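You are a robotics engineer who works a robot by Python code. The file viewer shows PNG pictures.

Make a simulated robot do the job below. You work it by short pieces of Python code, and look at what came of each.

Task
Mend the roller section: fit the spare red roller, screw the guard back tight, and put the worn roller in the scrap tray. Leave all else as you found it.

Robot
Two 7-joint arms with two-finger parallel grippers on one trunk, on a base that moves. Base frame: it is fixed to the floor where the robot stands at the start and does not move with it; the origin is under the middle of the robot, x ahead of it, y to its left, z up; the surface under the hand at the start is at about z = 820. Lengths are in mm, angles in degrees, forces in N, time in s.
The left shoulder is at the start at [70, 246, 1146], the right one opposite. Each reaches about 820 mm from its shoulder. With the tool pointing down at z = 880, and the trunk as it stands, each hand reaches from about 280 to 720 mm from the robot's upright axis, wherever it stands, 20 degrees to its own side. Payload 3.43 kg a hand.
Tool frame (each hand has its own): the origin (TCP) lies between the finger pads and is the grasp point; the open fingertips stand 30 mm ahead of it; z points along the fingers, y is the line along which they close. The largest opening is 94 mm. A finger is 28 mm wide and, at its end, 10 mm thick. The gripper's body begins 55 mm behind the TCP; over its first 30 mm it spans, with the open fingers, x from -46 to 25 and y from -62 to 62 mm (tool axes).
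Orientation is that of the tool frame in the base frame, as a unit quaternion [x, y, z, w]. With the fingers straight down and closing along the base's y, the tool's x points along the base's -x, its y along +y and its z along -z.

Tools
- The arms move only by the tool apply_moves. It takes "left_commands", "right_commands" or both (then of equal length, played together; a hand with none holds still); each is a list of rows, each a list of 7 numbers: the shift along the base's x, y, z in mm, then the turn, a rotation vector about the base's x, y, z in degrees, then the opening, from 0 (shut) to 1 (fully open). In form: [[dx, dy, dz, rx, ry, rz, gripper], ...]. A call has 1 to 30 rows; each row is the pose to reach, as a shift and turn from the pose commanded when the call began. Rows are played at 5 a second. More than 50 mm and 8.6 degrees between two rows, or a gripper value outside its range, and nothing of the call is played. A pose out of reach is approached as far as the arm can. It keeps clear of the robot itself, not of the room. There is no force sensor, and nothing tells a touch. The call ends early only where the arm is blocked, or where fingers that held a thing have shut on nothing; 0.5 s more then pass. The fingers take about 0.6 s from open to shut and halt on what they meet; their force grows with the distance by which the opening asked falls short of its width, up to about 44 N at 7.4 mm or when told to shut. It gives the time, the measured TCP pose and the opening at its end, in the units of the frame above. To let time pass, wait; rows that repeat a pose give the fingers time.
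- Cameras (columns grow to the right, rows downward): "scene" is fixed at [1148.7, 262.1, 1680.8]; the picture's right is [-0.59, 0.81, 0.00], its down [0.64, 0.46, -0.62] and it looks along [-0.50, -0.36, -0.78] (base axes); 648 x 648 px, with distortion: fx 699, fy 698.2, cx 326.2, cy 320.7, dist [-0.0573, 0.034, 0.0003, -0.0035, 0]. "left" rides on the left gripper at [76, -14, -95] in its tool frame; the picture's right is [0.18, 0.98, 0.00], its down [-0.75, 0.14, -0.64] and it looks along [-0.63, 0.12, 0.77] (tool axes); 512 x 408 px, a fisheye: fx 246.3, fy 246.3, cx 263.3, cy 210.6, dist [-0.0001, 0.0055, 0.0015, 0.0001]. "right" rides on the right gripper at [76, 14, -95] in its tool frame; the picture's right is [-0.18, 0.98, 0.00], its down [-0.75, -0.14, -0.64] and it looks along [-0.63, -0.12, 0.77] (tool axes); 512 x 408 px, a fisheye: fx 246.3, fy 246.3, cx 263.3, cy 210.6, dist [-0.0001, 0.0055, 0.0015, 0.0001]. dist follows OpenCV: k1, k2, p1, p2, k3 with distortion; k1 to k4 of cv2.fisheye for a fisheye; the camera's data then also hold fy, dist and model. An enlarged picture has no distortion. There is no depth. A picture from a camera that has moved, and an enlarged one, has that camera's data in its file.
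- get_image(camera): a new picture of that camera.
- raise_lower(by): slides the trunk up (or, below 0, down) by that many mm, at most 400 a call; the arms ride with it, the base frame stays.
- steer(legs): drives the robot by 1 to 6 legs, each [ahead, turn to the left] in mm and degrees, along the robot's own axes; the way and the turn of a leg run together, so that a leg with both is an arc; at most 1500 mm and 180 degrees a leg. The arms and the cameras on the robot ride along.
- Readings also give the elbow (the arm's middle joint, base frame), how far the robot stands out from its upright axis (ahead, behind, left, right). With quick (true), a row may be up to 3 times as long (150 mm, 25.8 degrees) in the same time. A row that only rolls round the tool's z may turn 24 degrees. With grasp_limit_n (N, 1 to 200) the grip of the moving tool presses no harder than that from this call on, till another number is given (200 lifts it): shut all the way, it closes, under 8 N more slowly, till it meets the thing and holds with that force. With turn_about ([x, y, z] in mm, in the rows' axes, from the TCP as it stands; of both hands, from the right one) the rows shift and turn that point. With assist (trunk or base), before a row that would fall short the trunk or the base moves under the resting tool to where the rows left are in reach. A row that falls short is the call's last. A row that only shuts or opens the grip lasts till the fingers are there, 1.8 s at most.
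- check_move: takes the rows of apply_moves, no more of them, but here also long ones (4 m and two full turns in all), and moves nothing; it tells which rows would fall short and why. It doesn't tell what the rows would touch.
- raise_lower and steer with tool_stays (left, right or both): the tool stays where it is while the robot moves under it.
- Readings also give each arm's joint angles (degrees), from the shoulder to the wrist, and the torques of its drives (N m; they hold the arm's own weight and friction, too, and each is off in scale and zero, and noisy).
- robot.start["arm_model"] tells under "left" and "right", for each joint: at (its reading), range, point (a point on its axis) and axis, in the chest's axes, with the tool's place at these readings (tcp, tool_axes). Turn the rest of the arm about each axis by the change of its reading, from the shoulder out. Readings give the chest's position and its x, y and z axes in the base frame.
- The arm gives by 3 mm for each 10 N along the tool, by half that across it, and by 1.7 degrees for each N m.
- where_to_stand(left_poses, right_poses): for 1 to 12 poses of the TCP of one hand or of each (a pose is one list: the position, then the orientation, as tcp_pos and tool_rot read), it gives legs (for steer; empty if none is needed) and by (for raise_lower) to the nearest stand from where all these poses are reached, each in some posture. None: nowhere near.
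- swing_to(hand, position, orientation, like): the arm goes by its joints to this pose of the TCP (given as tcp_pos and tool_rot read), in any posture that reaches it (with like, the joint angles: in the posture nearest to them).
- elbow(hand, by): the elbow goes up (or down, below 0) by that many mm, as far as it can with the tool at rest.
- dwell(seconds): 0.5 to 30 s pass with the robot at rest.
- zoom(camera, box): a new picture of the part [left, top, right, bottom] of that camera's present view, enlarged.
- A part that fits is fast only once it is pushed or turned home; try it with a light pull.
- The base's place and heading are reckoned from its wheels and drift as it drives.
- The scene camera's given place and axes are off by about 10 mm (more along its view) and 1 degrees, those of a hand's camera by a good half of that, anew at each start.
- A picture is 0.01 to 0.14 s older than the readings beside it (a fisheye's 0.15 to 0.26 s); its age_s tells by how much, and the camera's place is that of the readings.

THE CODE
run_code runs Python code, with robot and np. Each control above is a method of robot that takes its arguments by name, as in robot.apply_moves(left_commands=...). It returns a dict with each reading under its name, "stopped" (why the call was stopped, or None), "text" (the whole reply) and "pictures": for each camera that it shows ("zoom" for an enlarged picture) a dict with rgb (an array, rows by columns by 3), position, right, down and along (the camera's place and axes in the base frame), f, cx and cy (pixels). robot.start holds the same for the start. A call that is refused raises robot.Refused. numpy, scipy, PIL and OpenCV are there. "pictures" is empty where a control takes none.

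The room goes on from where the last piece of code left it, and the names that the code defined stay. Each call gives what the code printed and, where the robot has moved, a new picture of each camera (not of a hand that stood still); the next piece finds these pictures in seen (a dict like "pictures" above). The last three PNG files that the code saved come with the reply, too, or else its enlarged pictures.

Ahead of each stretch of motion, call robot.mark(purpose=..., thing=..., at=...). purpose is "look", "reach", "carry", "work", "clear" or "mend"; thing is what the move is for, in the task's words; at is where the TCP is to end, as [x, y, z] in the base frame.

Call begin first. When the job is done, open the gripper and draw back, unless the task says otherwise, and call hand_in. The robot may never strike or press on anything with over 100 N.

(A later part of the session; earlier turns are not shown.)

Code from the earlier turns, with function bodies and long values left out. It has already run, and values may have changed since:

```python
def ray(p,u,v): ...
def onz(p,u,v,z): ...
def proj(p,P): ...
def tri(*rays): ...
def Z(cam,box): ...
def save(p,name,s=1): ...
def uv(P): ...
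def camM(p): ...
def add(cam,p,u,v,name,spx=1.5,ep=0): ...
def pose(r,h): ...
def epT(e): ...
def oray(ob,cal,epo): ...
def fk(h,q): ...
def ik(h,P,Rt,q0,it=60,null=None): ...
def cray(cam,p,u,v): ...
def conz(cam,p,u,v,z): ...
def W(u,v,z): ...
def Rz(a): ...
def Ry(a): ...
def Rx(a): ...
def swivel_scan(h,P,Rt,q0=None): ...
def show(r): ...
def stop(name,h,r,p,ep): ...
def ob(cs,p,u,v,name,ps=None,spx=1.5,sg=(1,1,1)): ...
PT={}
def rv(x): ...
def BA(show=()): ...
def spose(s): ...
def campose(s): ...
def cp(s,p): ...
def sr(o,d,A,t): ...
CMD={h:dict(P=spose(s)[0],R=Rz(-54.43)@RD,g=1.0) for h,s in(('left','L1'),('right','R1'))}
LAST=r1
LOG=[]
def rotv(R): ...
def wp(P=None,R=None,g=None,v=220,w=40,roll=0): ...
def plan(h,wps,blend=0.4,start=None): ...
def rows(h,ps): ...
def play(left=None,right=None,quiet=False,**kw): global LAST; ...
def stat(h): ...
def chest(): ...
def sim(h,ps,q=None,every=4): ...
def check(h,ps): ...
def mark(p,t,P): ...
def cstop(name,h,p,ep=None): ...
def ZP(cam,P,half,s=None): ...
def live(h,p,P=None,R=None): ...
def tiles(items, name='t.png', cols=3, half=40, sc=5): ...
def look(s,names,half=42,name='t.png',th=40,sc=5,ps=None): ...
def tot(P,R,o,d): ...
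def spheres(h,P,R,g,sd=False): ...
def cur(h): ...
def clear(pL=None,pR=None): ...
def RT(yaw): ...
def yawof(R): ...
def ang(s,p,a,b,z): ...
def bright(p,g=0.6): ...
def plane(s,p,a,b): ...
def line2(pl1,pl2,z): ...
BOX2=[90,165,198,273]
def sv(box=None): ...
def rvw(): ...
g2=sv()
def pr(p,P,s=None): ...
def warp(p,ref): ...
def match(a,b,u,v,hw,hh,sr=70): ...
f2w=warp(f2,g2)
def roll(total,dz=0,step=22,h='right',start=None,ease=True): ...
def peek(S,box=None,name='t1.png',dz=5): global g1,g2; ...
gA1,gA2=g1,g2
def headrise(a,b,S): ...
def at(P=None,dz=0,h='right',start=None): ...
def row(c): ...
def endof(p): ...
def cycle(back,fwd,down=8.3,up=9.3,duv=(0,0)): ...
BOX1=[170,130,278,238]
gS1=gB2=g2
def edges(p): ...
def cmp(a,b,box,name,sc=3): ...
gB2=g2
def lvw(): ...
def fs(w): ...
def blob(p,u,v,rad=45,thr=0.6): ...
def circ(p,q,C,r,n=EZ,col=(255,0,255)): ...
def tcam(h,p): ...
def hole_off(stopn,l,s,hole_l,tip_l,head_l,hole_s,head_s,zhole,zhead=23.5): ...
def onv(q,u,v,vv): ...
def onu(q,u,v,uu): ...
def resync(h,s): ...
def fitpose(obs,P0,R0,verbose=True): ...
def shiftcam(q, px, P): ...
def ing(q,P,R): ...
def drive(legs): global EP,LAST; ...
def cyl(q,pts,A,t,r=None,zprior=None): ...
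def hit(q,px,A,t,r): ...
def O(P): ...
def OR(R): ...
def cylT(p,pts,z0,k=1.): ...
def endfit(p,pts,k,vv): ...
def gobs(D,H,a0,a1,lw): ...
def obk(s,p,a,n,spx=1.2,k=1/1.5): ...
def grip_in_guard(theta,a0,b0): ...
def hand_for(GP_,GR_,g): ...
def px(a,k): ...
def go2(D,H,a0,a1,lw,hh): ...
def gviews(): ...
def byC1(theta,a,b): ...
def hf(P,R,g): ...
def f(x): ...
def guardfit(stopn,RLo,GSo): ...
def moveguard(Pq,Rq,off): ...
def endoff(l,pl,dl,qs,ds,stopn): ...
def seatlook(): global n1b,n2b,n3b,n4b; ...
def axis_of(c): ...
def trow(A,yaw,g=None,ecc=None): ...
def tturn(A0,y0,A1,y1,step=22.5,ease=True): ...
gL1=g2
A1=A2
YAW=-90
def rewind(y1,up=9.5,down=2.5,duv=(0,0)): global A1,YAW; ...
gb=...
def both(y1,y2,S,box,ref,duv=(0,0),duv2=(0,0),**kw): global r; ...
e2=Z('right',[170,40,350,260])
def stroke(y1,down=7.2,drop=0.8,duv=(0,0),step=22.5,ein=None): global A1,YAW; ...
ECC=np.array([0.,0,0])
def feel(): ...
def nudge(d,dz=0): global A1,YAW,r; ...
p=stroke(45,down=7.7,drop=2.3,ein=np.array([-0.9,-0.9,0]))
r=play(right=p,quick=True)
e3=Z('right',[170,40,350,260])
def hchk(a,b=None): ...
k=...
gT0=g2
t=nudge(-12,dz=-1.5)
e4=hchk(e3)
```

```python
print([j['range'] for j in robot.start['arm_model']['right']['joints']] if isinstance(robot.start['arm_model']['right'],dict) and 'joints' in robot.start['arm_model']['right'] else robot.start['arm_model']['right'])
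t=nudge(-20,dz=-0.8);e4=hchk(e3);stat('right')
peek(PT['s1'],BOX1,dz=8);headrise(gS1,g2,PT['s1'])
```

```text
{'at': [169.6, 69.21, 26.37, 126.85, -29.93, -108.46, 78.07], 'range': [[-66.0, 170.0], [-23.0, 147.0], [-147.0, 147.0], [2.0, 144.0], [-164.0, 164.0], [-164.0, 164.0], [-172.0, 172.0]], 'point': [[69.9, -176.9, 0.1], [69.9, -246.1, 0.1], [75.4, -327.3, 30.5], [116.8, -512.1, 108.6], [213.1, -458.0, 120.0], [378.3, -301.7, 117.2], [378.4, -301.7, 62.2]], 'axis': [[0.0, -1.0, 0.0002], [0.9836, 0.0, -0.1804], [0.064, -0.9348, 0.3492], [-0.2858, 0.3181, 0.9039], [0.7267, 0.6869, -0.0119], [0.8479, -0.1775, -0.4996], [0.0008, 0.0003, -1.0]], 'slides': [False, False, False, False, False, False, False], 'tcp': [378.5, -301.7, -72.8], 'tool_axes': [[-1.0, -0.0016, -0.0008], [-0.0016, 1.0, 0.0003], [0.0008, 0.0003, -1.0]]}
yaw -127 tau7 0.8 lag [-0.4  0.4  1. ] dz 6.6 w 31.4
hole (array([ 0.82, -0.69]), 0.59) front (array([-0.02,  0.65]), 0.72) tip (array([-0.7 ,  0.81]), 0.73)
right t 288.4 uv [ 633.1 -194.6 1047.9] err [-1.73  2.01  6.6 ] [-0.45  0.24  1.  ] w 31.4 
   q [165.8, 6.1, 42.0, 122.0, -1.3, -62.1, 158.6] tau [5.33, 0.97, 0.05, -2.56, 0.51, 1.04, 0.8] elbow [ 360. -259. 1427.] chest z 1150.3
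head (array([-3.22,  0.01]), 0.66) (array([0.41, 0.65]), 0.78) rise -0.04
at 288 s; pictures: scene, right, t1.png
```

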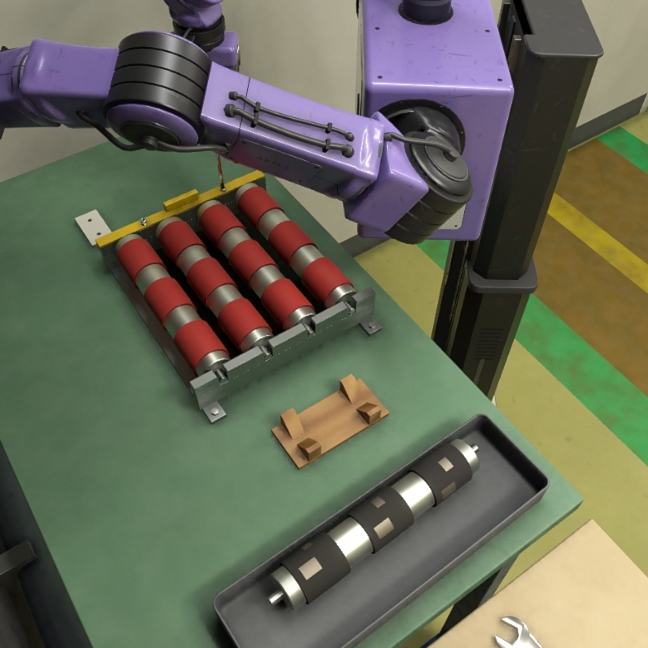

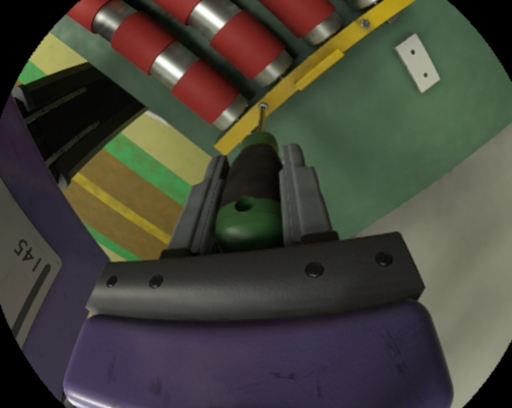

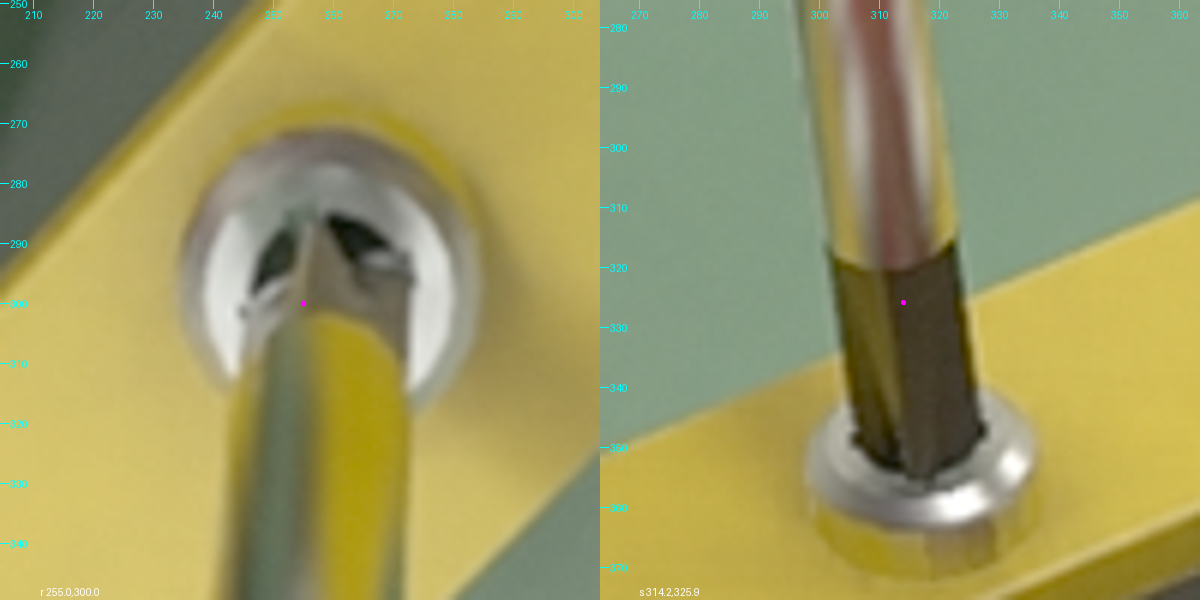

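```python
from scipy import ndimage as ndi
def yel(p):
    a=p['rgb'].astype(float);return (a[...,0]+a[...,1])/2-a[...,2]
def edgeprof(p,cols,r0,r1):
    Y=yel(p);out=[]
    for c in cols:
        y=Y[r0:r1,c];hi=y[:3].mean();lo=y.min();m=(hi+lo)/2;i=np.argmax(y<m);out.append(r0+i-1+(y[i-1]-m)/(y[i-1]-y[i]))
    return np.array(out)
for nm,p_ in (('orig',gS1),('now',g2),('at-95',gT0)):
    print(nm,edgeprof(p_,range(327,335),334,352).round(2),edgeprof(p_,range(300,305),340,354).round(2))
    G=p_['rgb'].astype(float)[...,2]
    # lower edge of the bright chamfer
    o=[]
    for c in range(304,332,3):
        y=G[354:369,c];d=np.diff(ndi.gaussian_filter1d(y,.6));i=d[1:-1].argmin()+1;o.append(354+i+.5+(d[i-1]-d[i+1])/(2*(d[i-1]-2*d[i]+d[i+1])))
    print('   ',np.round(o,2))
tiles([(bright(gS1),317,352,'orig'),(bright(g2),317,352,'now')],'t1.png',cols=2,half=30,sc=12)
```

```text
orig [339.72 340.15 340.65 341.32 342.14 343.   343.83 344.69] [345.8  344.85 343.91 343.22 342.66]
    [355.11 356.89 357.99 358.52 358.62 362.61 362.2  361.61 360.47 359.8 ]
now [339.87 340.34 340.79 341.4  342.13 342.91 343.84 344.72] [346.17 344.99 343.94 343.39 342.98]
    [354.99 356.21 362.05 362.41 362.54 362.64 362.36 361.68 360.75 354.9 ]
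at-95 [339.81 340.25 340.79 341.46 342.23 342.93 343.83 344.75] [345.85 344.82 343.84 343.11 342.71]
    [355.09 356.82 365.93 356.61 362.42 362.58 362.39 361.62 360.53 359.89]
at 288 s; pictures: t1.png
```

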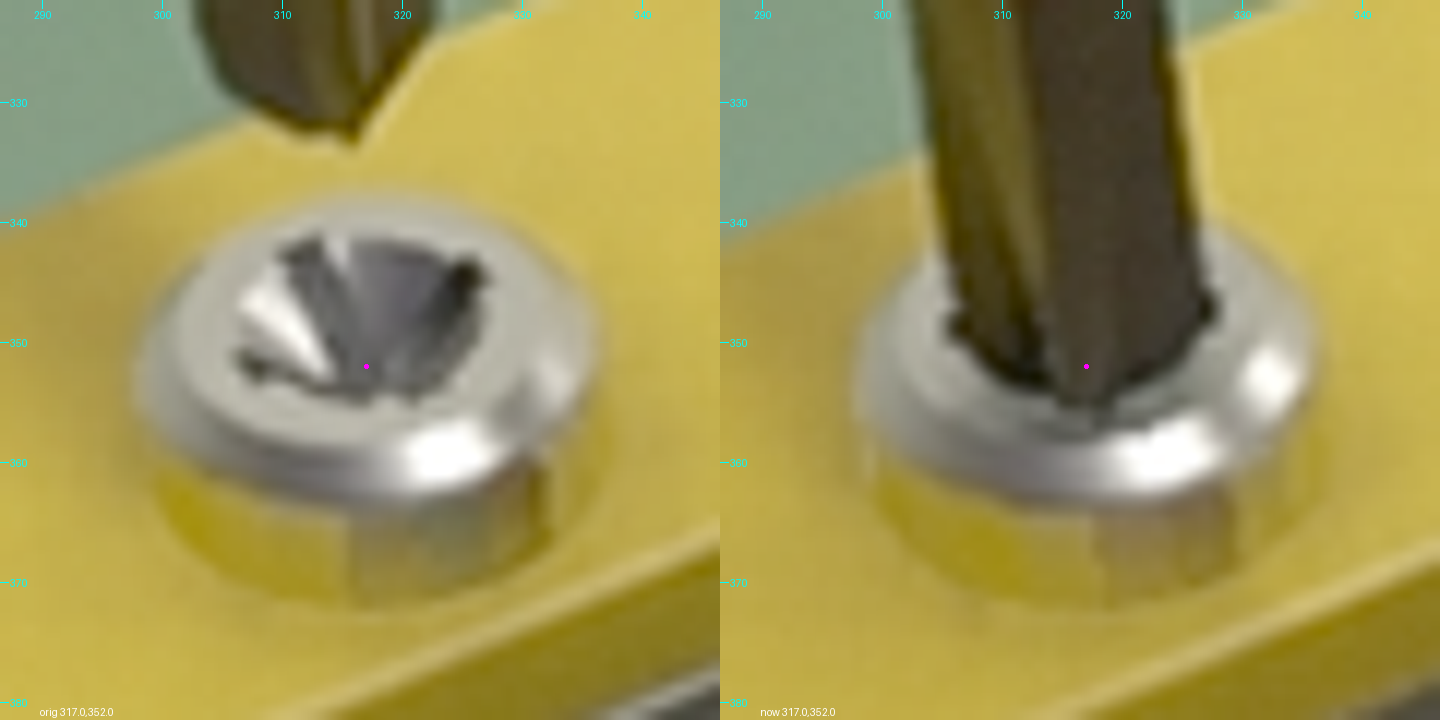

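```python
def same(p,q): return isinstance(p,dict) and 'rgb' in p and 'along' in p and p['rgb'].shape==q['rgb'].shape and abs(p['f']-q['f'])<1 and abs(p['cx']-q['cx'])<1 and abs(p['cy']-q['cy'])<1 and np.allclose(p['along'],q['along'],atol=1e-3)
L1=[k for k,v in list(globals().items()) if same(v,gS1)];L2=[k for k,v in list(globals().items()) if same(v,gA2)]
print(L1,L2,[k for k in gS1 if k!='rgb'])
tiles([(bright(globals()[k]),316,346,k) for k in L1]+[(bright(globals()[k]),320,340,k) for k in L2],'t1.png',cols=4,half=30,sc=6)
```

```text
['g2', 'gB2', 'gS1', 'j2', 'k2', 'GH1', 'gL1', 'gb', 'gT0', 'p_'] ['f2w', 'gA2', 'i2', 'm2', 'm2b', 'n3'] ['position', 'right', 'down', 'along', 'f', 'cx', 'cy', 'age_s']
at 288 s; pictures: t1.png
```

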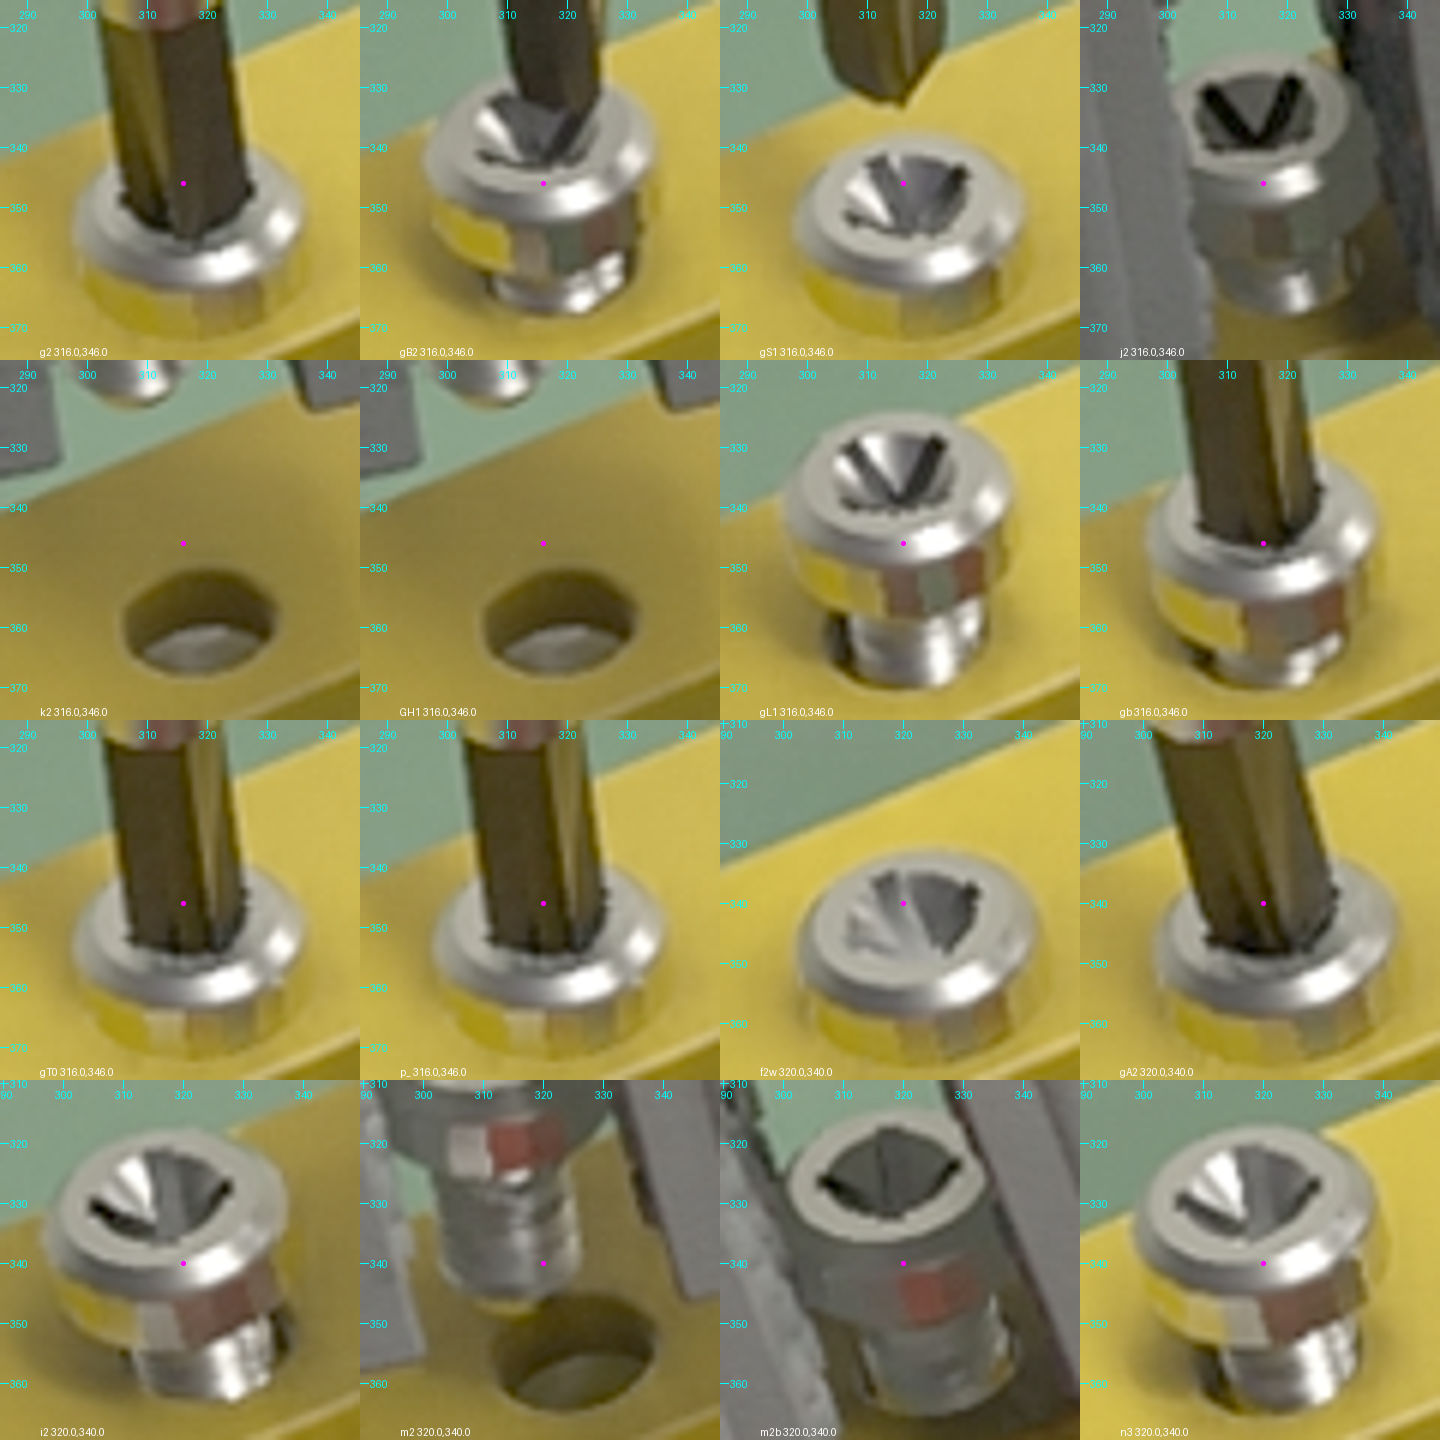

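```python
headrise(gL1,gB2,PT['s1']+[0,0,4.7]);headrise(gL1,gS1,PT['s1']+[0,0,4.7]);headrise(gL1,g2,PT['s1']+[0,0,4.7]);headrise(gL1,gb,PT['s1']+[0,0,4.7])
def chamf(p_,r0,cols):
    G=p_['rgb'].astype(float)[...,2];o=[]
    for c in cols:
        y=G[r0:r0+12,c];d=np.diff(ndi.gaussian_filter1d(y,.6));i=d[1:-1].argmin()+1;o.append(r0+i+.5+(d[i-1]-d[i+1])/(2*(d[i-1]-2*d[i]+d[i+1])))
    return np.round(o,2)
print(chamf(gL1,344,range(317,324,2)),chamf(gB2,346,range(317,324,2)),chamf(gb,349,range(318,325,2)),chamf(gS1,357,range(319,326,2)),chamf(g2,357,range(319,326,2)))
```

```text
head (array([0.21, 2.36]), 0.86) (array([0.67, 2.56]), 0.92) rise -0.9
head (array([ 2.14, 13.76]), 0.78) (array([ 2.27, 13.32]), 0.85) rise -4.93
head (array([19.4, 25. ]), 0.52) (array([ 2.23, 13.82]), 0.88) rise -7.47
head (array([-2.29,  4.41]), 0.65) (array([0.97, 5.69]), 0.93) rise -1.76
[349.23 348.62 348.46 347.84] [351.9  351.5  351.29 350.74] [354.92 354.4  354.13 353.66] [362.61 362.4  362.03 361.61] [362.64 362.4  362.27 361.68]
at 288 s; pictures: none, as the robot has not moved
```

```python
gL2=sv(BOX2);q=cp(None,gL2)
d=uv(onz(q,327.5,327,893)-onz(q,306.5,329.5,893));sa=np.degrees(np.arctan2(d[1],d[0]))%90
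q1=cp(None,g2);d=uv(onz(q1,327.5,347,888)-onz(q1,306,349,888));print(sa,np.degrees(np.arctan2(d[1],d[0]))%90)
Y2=round(180+sa-7.5);print(Y2,uv(O(PT['s2'])-O(PT['s1'])))
B=W(633.3,-194.6,1066.5)+(O(PT['s2'])-O(PT['s1']))*[1,1,0]
ein=np.array([0.4,0.2,0])
p=[trow(A1+[0,0,3],YAW+3),trow(A1+[0,0,10],YAW+3),trow(A1+[0,0,20],YAW+3)]
a0=A1+[0,0,20];n=17;w_=np.ones(n);w_[0]=w_[-1]=.5;s=np.cumsum(w_)/w_.sum()
sm=lambda x:(lambda y:y*y*(3-2*y))(np.clip(x,0,1))
for k in s:
    P=a0+(B-a0)*sm((k-0.05)/0.85);P[2]=a0[2]+(1090-a0[2])*np.sin(np.pi/2*np.clip(k/0.22,0,1))-(1090-B[2])*sm((k-0.72)/0.28)
    p.append(trow(P,YAW+3+(Y2-YAW-3)*k,ecc=ein*k))
print([tuple(uv(x[0]).round()) for x in p]);sim('right',p,every=3);clear(None,p)
# room for the strokes at the far screw
clear(None,tturn(B-[0,0,15],Y2,B-[0,0,15],-135))
```

```text
65.589516732042 63.665574462522244
238 [144.01  -1.33   0.05]
[(np.float64(633.0), np.float64(-195.0), np.float64(1051.0)), (np.float64(633.0), np.float64(-195.0), np.float64(1058.0)), (np.float64(633.0), np.float64(-195.0), np.float64(1068.0)), (np.float64(633.0), np.float64(-195.0), np.float64(1073.0)), (np.float64(634.0), np.float64(-195.0), np.float64(1082.0)), (np.float64(639.0), np.float64(-195.0), np.float64(1088.0)), (np.float64(648.0), np.float64(-195.0), np.float64(1090.0)), (np.float64(659.0), np.float64(-195.0), np.float64(1090.0)), (np.float64(673.0), np.float64(-195.0), np.float64(1090.0)), (np.float64(688.0), np.float64(-195.0), np.float64(1090.0)), (np.float64(704.0), np.float64(-195.0), np.float64(1090.0)), (np.float64(720.0), np.float64(-195.0), np.float64(1090.0)), (np.float64(735.0), np.float64(-195.0), np.float64(1090.0)), (np.float64(749.0), np.float64(-195.0), np.float64(1090.0)), (np.float64(760.0), np.float64(-195.0), np.float64(1090.0)),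 (np.float64(769.0), np.float64(-196.0), np.float64(1087.0)), (np.float64(775.0), np.float64(-196.0), np.float64(1080.0)), (np.float64(777.0), np.float64(-196.0), np.float64(1073.0)), (np.float64(777.0), np.float64(-196.0), np.float64(1067.0)), (np.float64(777.0), np.float64(-196.0), np.float64(1066.0))]
0 [165.   7.  42. 122.  -3. -61. 157.] 0.0 elbow [ 361. -264. 1424.] wrist [ 633. -195. 1241.]
3 [164.  11.  44. 121.  -4. -67. 150.] 0.0 elbow [ 350. -279. 1422.] wrist [ 633. -195. 1263.]
6 [148.  22.  59. 116. -18. -82. 102.] 0.0 elbow [ 371. -357. 1379.] wrist [ 648. -195. 1280.]
9 [128.  23.  74. 107. -27. -97.  47.] 0.0 elbow [ 421. -395. 1317.] wrist [ 688. -195. 1280.]
12 [ 111.   18.   89.   96.  -32. -114.  -11.] 0.0 elbow [ 470. -400. 1251.] wrist [ 735. -195. 1280.]
15 [  96.   11.  104.   86.  -36. -133.  -69.] 0.0 elbow [ 507. -385. 1188.] wrist [ 769. -196. 1277.]
18 [  81.    6.  117.   86.  -36. -154. -122.] 0.0 elbow [ 522. -367. 1121.] wrist [ 777. -196. 1257.]
19 [  80.    5.  119.   86.  -35. -158. -130.] 0.0 elbow [ 524. -364. 1114.] wrist [ 777. -196. 1257.]
hand gap [194, 195, 196, 209, 205, 203, 204, 195, 178, 166, 150, 125, 106, 96, 93, 65, 39, 33, 50, 64]
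hand gap [46, 26, 25, 44, 73, 66, 61, 64, 73, 77, 72, 74, 78, 67, 62, 63, 57, 43]
at 288 s; pictures: 517_zoom.png
```

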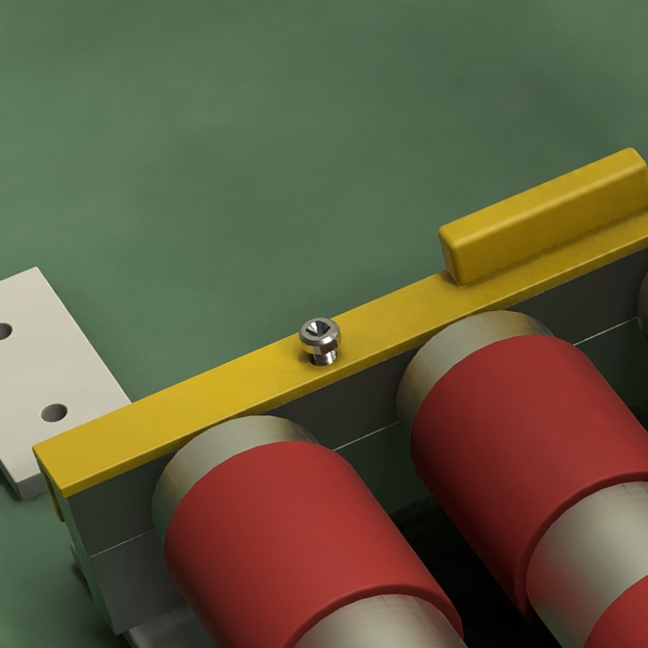

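```python
for t,c,d in LOG:
    if t in (30.4,70.5) or t==LOG[-1][0]: print(t,uv(c['left']['P']).round(1),round(yawof(c['left']['R'])),rotv(c['left']['R']@RT(0).T).round(),d['left_joint angles'],uv(np.array(d['left_elbow'])).round())
```

```text
30.4 [1015. -170. 1030.] 0 [ 0.  0. -0.] [127.4, 6.0, 19.0, 58.9, 5.1, -85.1, 74.1] [ 796.   72. 1300.]
70.5 [1015. -170. 1030.] 0 [ 0.  0. -0.] [127.2, 6.0, 19.0, 59.0, 5.0, -84.8, 74.0] [ 796.   72. 1300.]
288.4 [1018.6 -172.1 1030. ] 0 [ 0.  0. -0.] [123.3, 7.9, 25.0, 54.5, -0.2, -88.3, 77.6] [ 802.   76. 1284.]
at 288 s; pictures: none, as the robot has not moved
```

```python
mark('reach','far guard screw',p[-1][0])
r=play(right=p,quick=True);A1=B.copy();YAW=Y2
gF1=sv(BOX1)
tiles([(bright(gS1),317,352,'orig'),(bright(gF1),317,352,'now')],'t0.png',cols=2,half=30,sc=7)
peek(PT['s2'],BOX2,dz=8)
```

```text
right t 292.8 uv [ 776.92 -196.17 1066.5 ] err [-2.47  1.66  0.6 ] [-0.23  0.11 -0.01] w 31.4 
   q [87.7, 8.5, 109.9, 86.2, -39.0, -141.3, -142.1] tau [15.23, -0.52, 7.49, 0.44, -0.12, -0.14, 0.05] elbow [ 516. -376. 1145.] chest z 1149.9
at 293 s; pictures: scene, right, t0.png, t1.png
```

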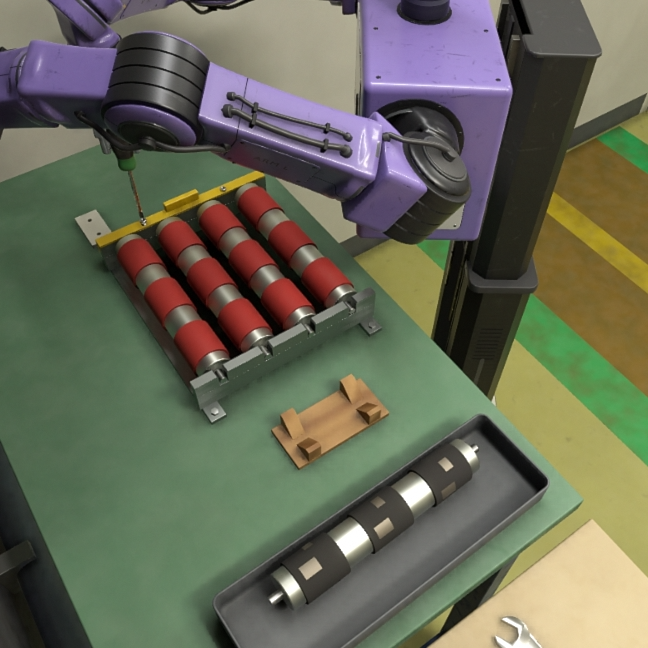

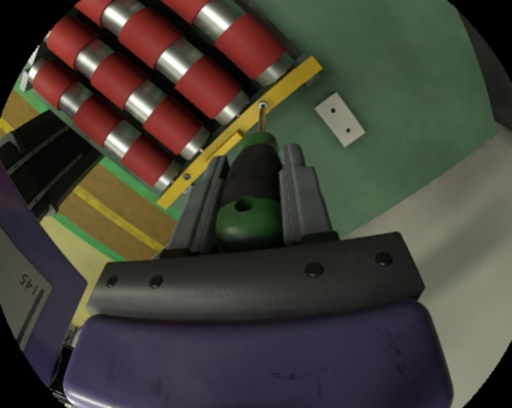

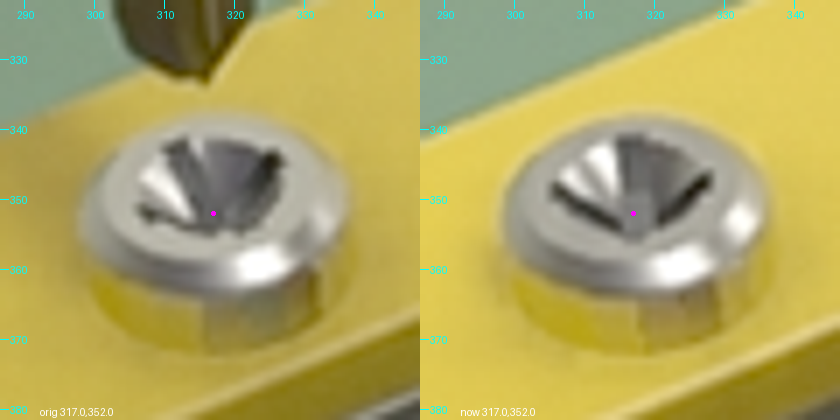

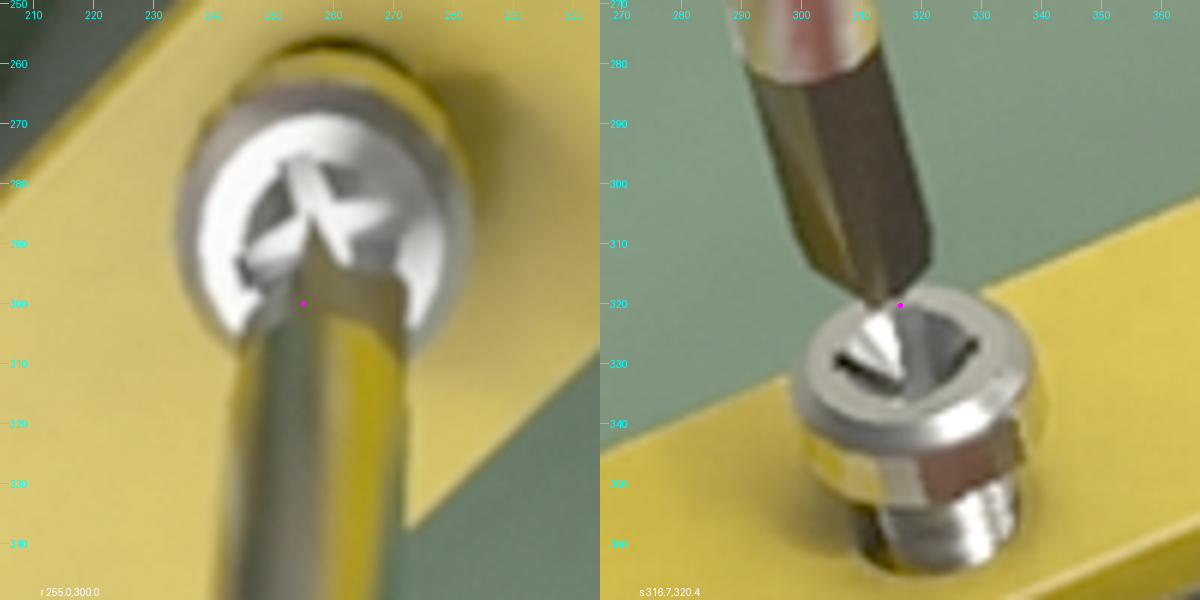

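```python
ECC=np.array([0.4,0.2,0]);YAW=245
p=[trow(A1-[0,0,3],YAW),trow(A1-[0,0,7],YAW),trow(A1-[0,0,10.7],YAW)];A1=A1-[0,0,10.7]
mark('work','far guard screw',p[-1][0])
r=play(right=p)
peek(PT['s2'],BOX2,dz=8);headrise(gL2,g2,PT['s2']+[0,0,4.7])
```

```text
right t 293.8 uv [ 776.96 -196.21 1055.8 ] err [-2.32  2.4   3.7 ] [-0.32  0.02 -0.27] w 31.4 
   q [85.5, 8.2, 111.1, 86.5, -40.1, -142.7, -148.1] tau [12.46, -0.27, 4.16, 0.5, 0.04, 0.09, 0.1] elbow [ 519. -374. 1138.] chest z 1149.8
head (array([-0.44,  0.18]), 0.43) (array([0.08, 0.03]), 0.98) rise -0.02
at 294 s; pictures: scene, right, t1.png
```

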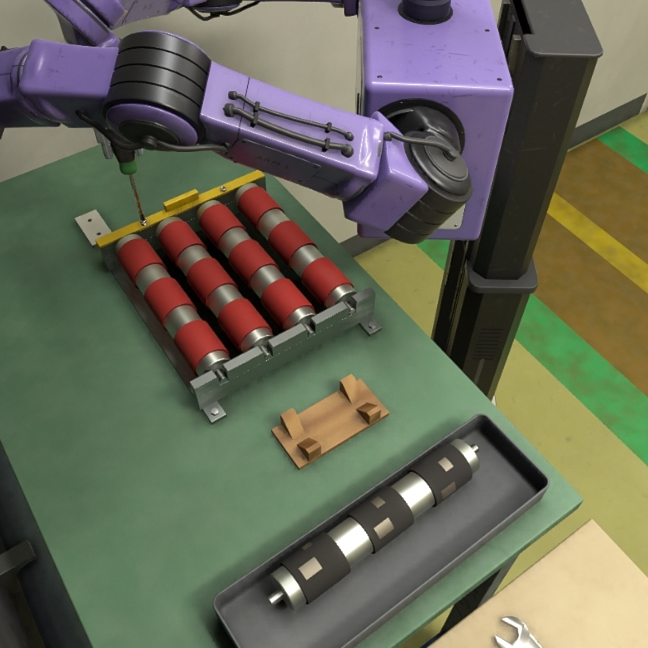

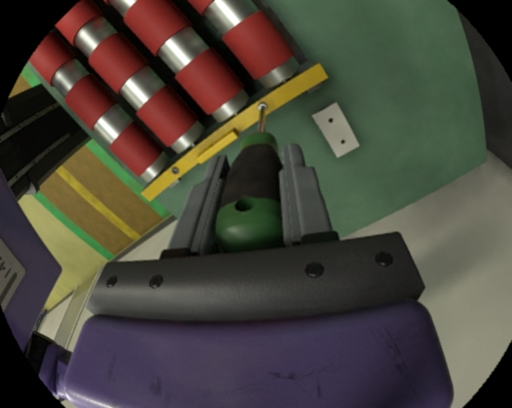

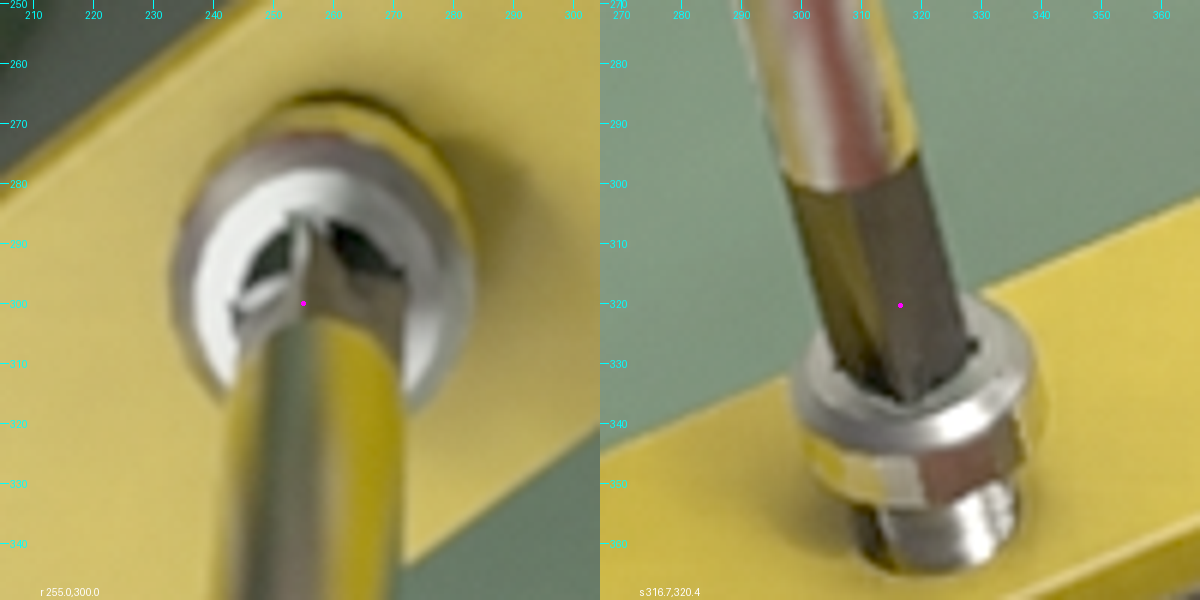

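```python
ECC=np.array([0.,0,0])
both(-122,243,PT['s2'],BOX2,gL2,down=0,duv2=(-0.2,-0.2))
```

```text
right t 298.0 uv [ 777.31 -195.93 1055.  ] err [-2.51  1.65  4.1 ] [-0.41 -0.03 -0.12] w 31.4 
   q [150.6, -13.5, 36.0, 86.8, 11.9, -73.0, 148.2] tau [9.77, 4.36, 0.15, -4.24, 0.17, 0.07, 0.1] elbow [ 466. -218. 1380.] chest z 1149.7
right t 302.7 uv [ 777.11 -196.13 1062.  ] err [-1.07  1.95  0.8 ] [-0.15  0.17 -0.01] w 31.4 
   q [85.0, 7.7, 112.3, 86.4, -39.0, -145.0, -144.5] tau [15.33, -0.32, 7.03, 0.9, -0.12, 0.04, 0.09] elbow [ 519. -374. 1136.] chest z 1150.0
head (array([-0.25,  2.29]), 0.61) (array([0.7 , 2.79]), 0.96) rise -0.88
at 303 s; pictures: scene, t0.png, t1.png
```

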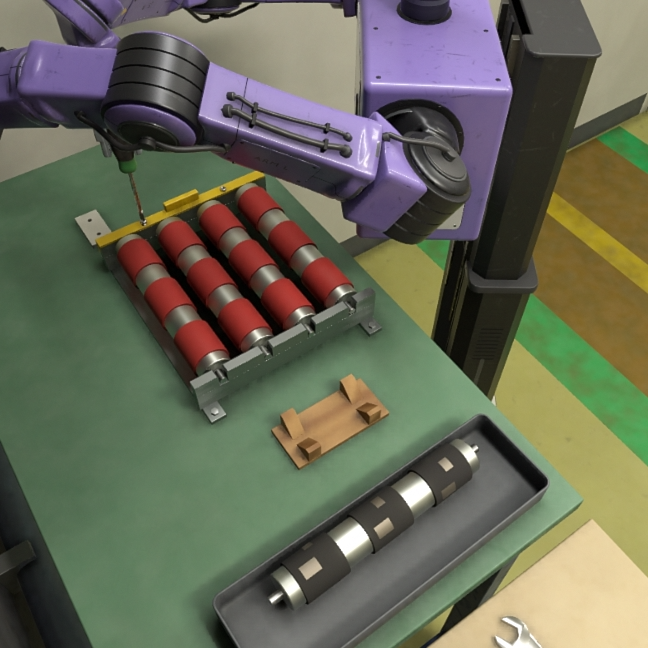

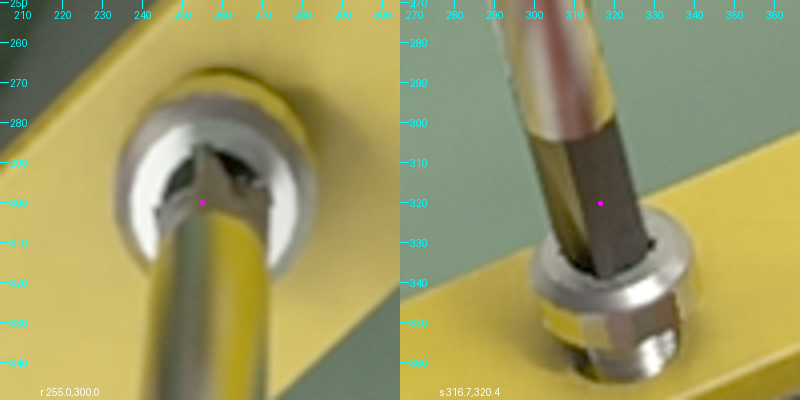

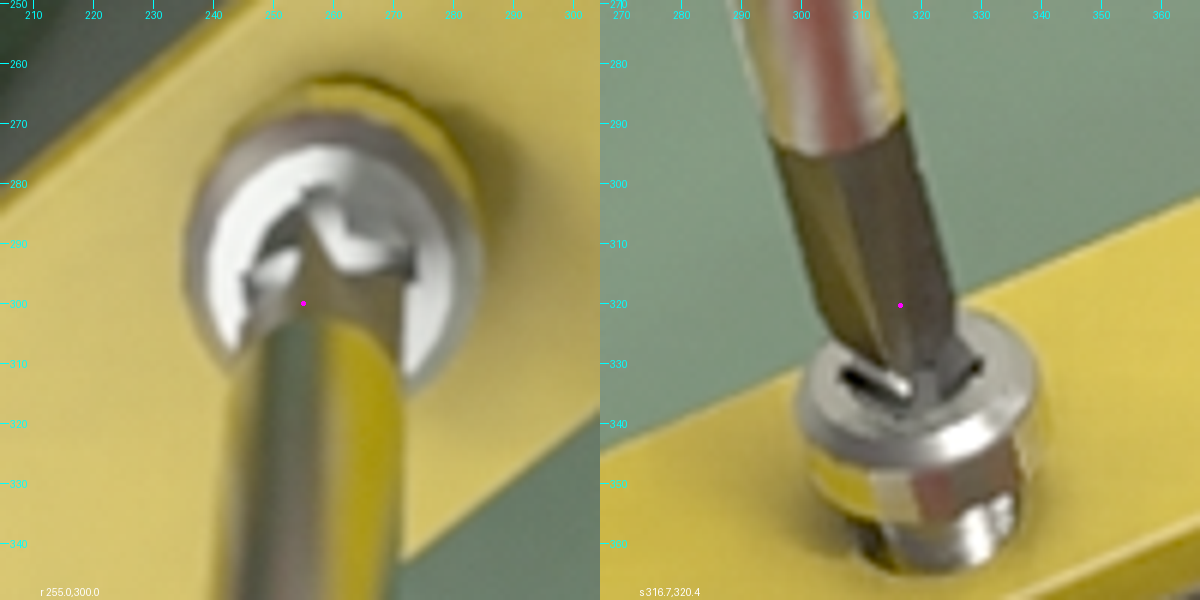

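```python
both(-122,243,PT['s2'],BOX2,gL2,duv=(0.2,-0.1))
```

```text
right t 307.4 uv [ 777.31 -196.23 1054.  ] err [-2.09  1.03  4.3 ] [-0.07  0.09 -0.01] w 31.4 
   q [149.2, -12.2, 37.2, 86.4, 9.8, -73.7, 149.7] tau [10.02, 4.26, 0.42, -4.2, -0.03, 0.18, 0.1] elbow [ 468. -226. 1377.] chest z 1149.5
right t 312.2 uv [ 777.31 -196.23 1061.  ] err [-0.23  2.09  1.5 ] [-0.23  0.26 -0.01] w 31.4 
   q [85.4, 7.9, 111.6, 86.2, -39.4, -143.8, -145.5] tau [15.49, -1.2, 7.24, 0.89, -0.14, -0.01, 0.1] elbow [ 520. -378. 1135.] chest z 1151.6
head (array([1.88, 4.83]), 0.59) (array([1.46, 5.75]), 0.9) rise -1.95
at 312 s; pictures: scene, t0.png, t1.png
```

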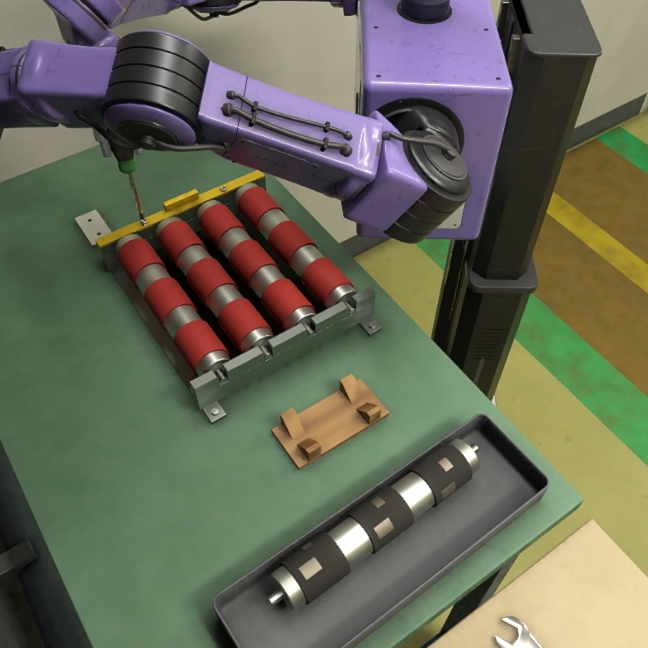

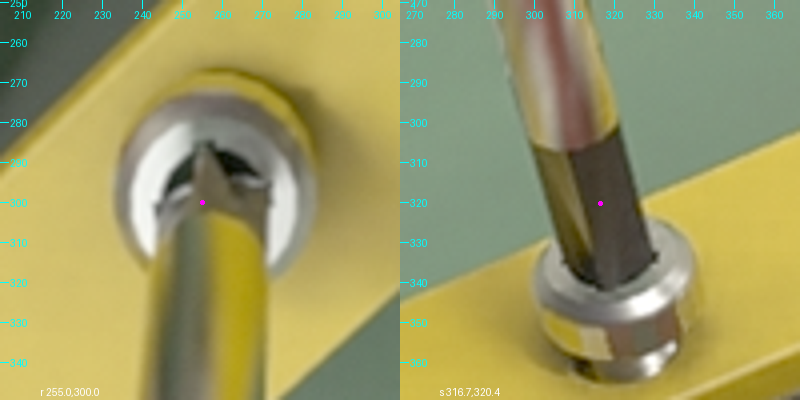

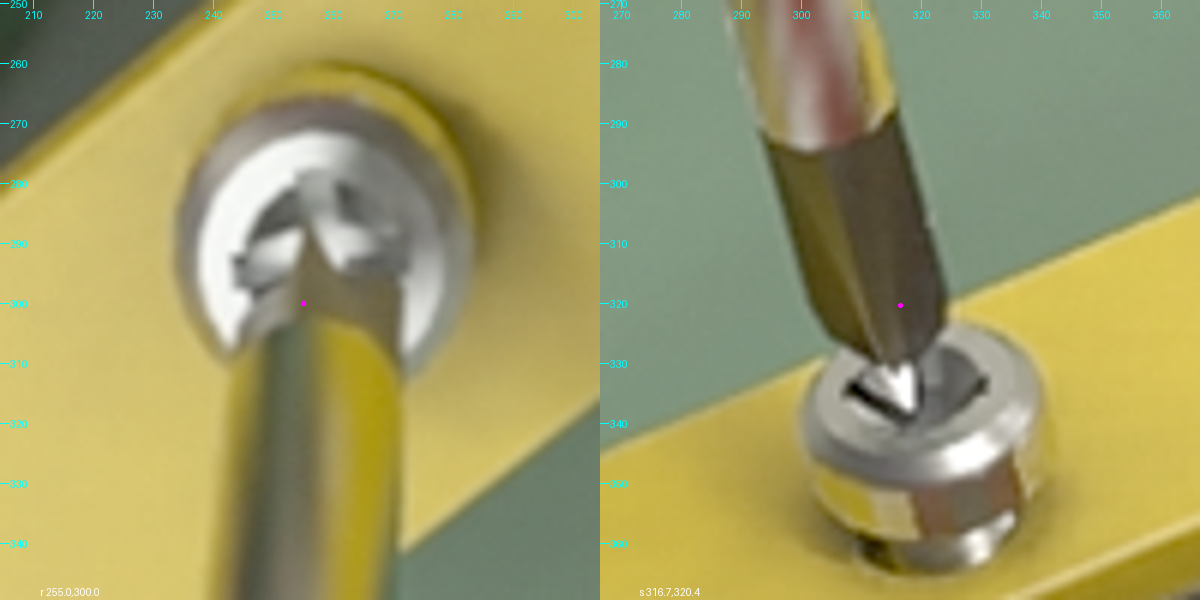

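```python
both(-124,241,PT['s2'],BOX2,gL2,duv=(0,0.2))
```

```text
right t 317.0 uv [ 777.31 -196.03 1053.  ] err [-1.78  1.47  3.  ] [-0.32  0.04 -0.08] w 31.4 
   q [150.2, -13.4, 36.2, 86.7, 11.4, -73.0, 150.5] tau [10.35, 4.03, 0.31, -4.02, 0.02, 0.43, 0.07] elbow [ 465. -220. 1379.] chest z 1149.7
right t 321.8 uv [ 777.31 -196.03 1060.  ] err [-0.93  2.39 -0.7 ] [-0.06  0.25  0.18] w 31.4 
   q [84.4, 7.5, 112.7, 86.2, -39.2, -145.6, -142.4] tau [15.23, -1.2, 7.1, 0.9, -0.09, -0.03, 0.04] elbow [ 518. -375. 1131.] chest z 1148.6
head (array([-2.21, 17.09]), 0.47) (array([2.11, 8.55]), 0.91) rise -4.35
at 322 s; pictures: scene, t0.png, t1.png
```

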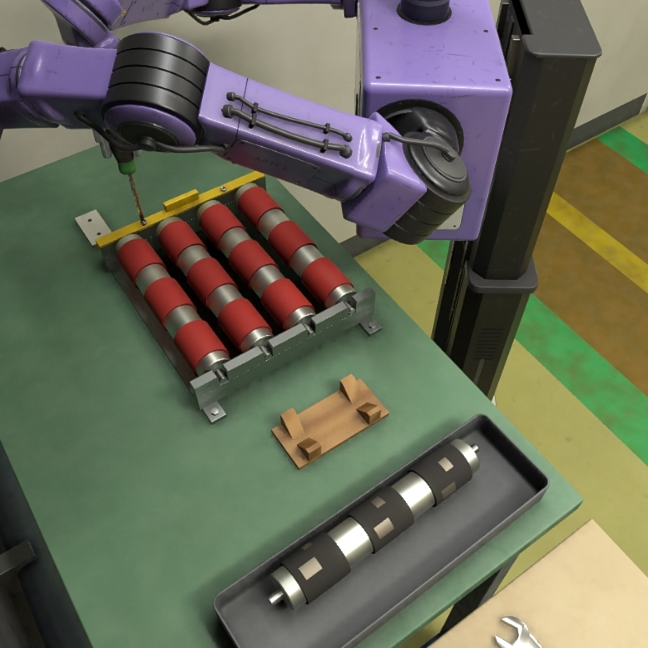

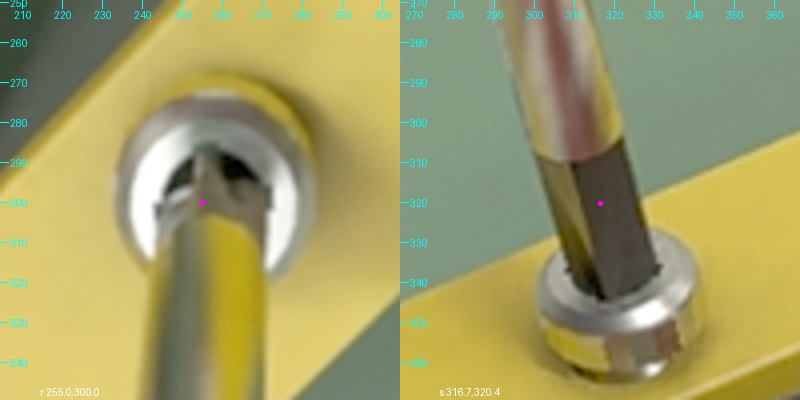

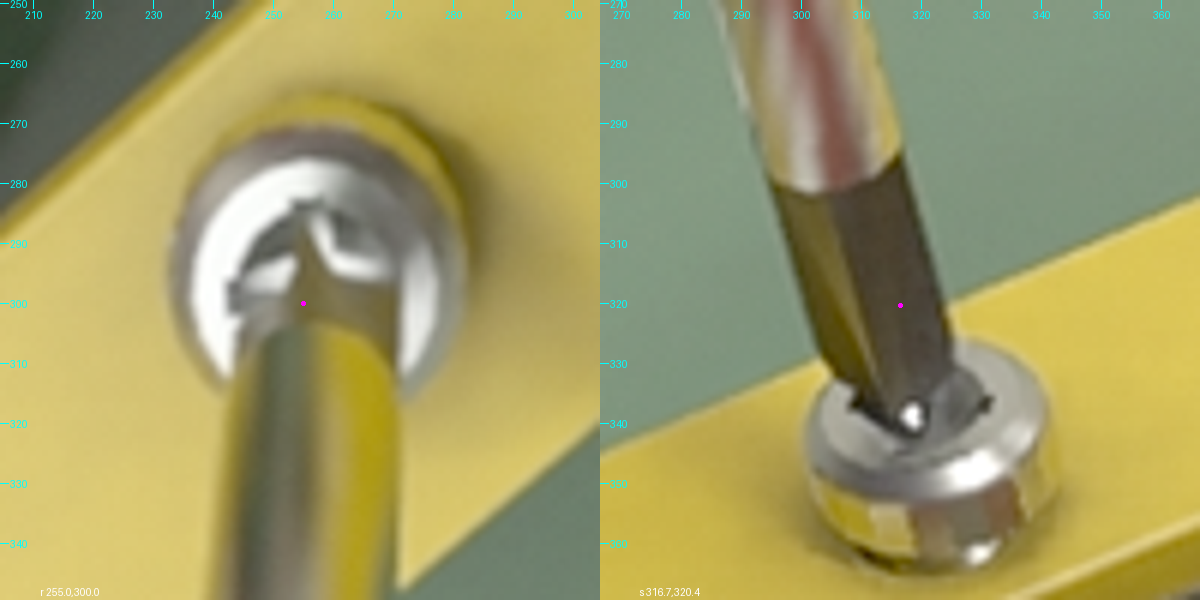

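```python
both(-126,239,PT['s2'],BOX2,gL2,duv=(-0.3,-0.1))
headrise(f2w,g2,PT['s2'])
```

```text
right t 326.4 uv [ 777.01 -196.13 1052.  ] err [-2.05  2.64  3.8 ] [-0.16  0.02  0.22] w 31.4 
   q [148.7, -11.5, 37.8, 87.0, 8.3, -73.0, 154.2] tau [10.33, 3.7, 0.61, -3.8, 0.03, 0.05, 0.09] elbow [ 470. -229. 1378.] chest z 1149.8
right t 331.1 uv [ 777.01 -196.13 1059.  ] err [-0.66  2.9  -0.2 ] [-0.05  0.25 -0.03] w 31.4 
   q [85.7, 8.2, 110.9, 86.4, -40.0, -142.5, -142.4] tau [15.32, -0.3, 7.16, 0.56, -0.15, 0.05, 0.12] elbow [ 519. -375. 1140.] chest z 1149.4
head (array([-1.03, 19.02]), 0.5) (array([ 3.13, 11.15]), 0.93) rise -5.22
head (array([-4.19, -2.91]), 0.67) (array([-0.49, -2.76]), 0.87) rise 1.19
at 331 s; pictures: scene, t0.png, t1.png
```

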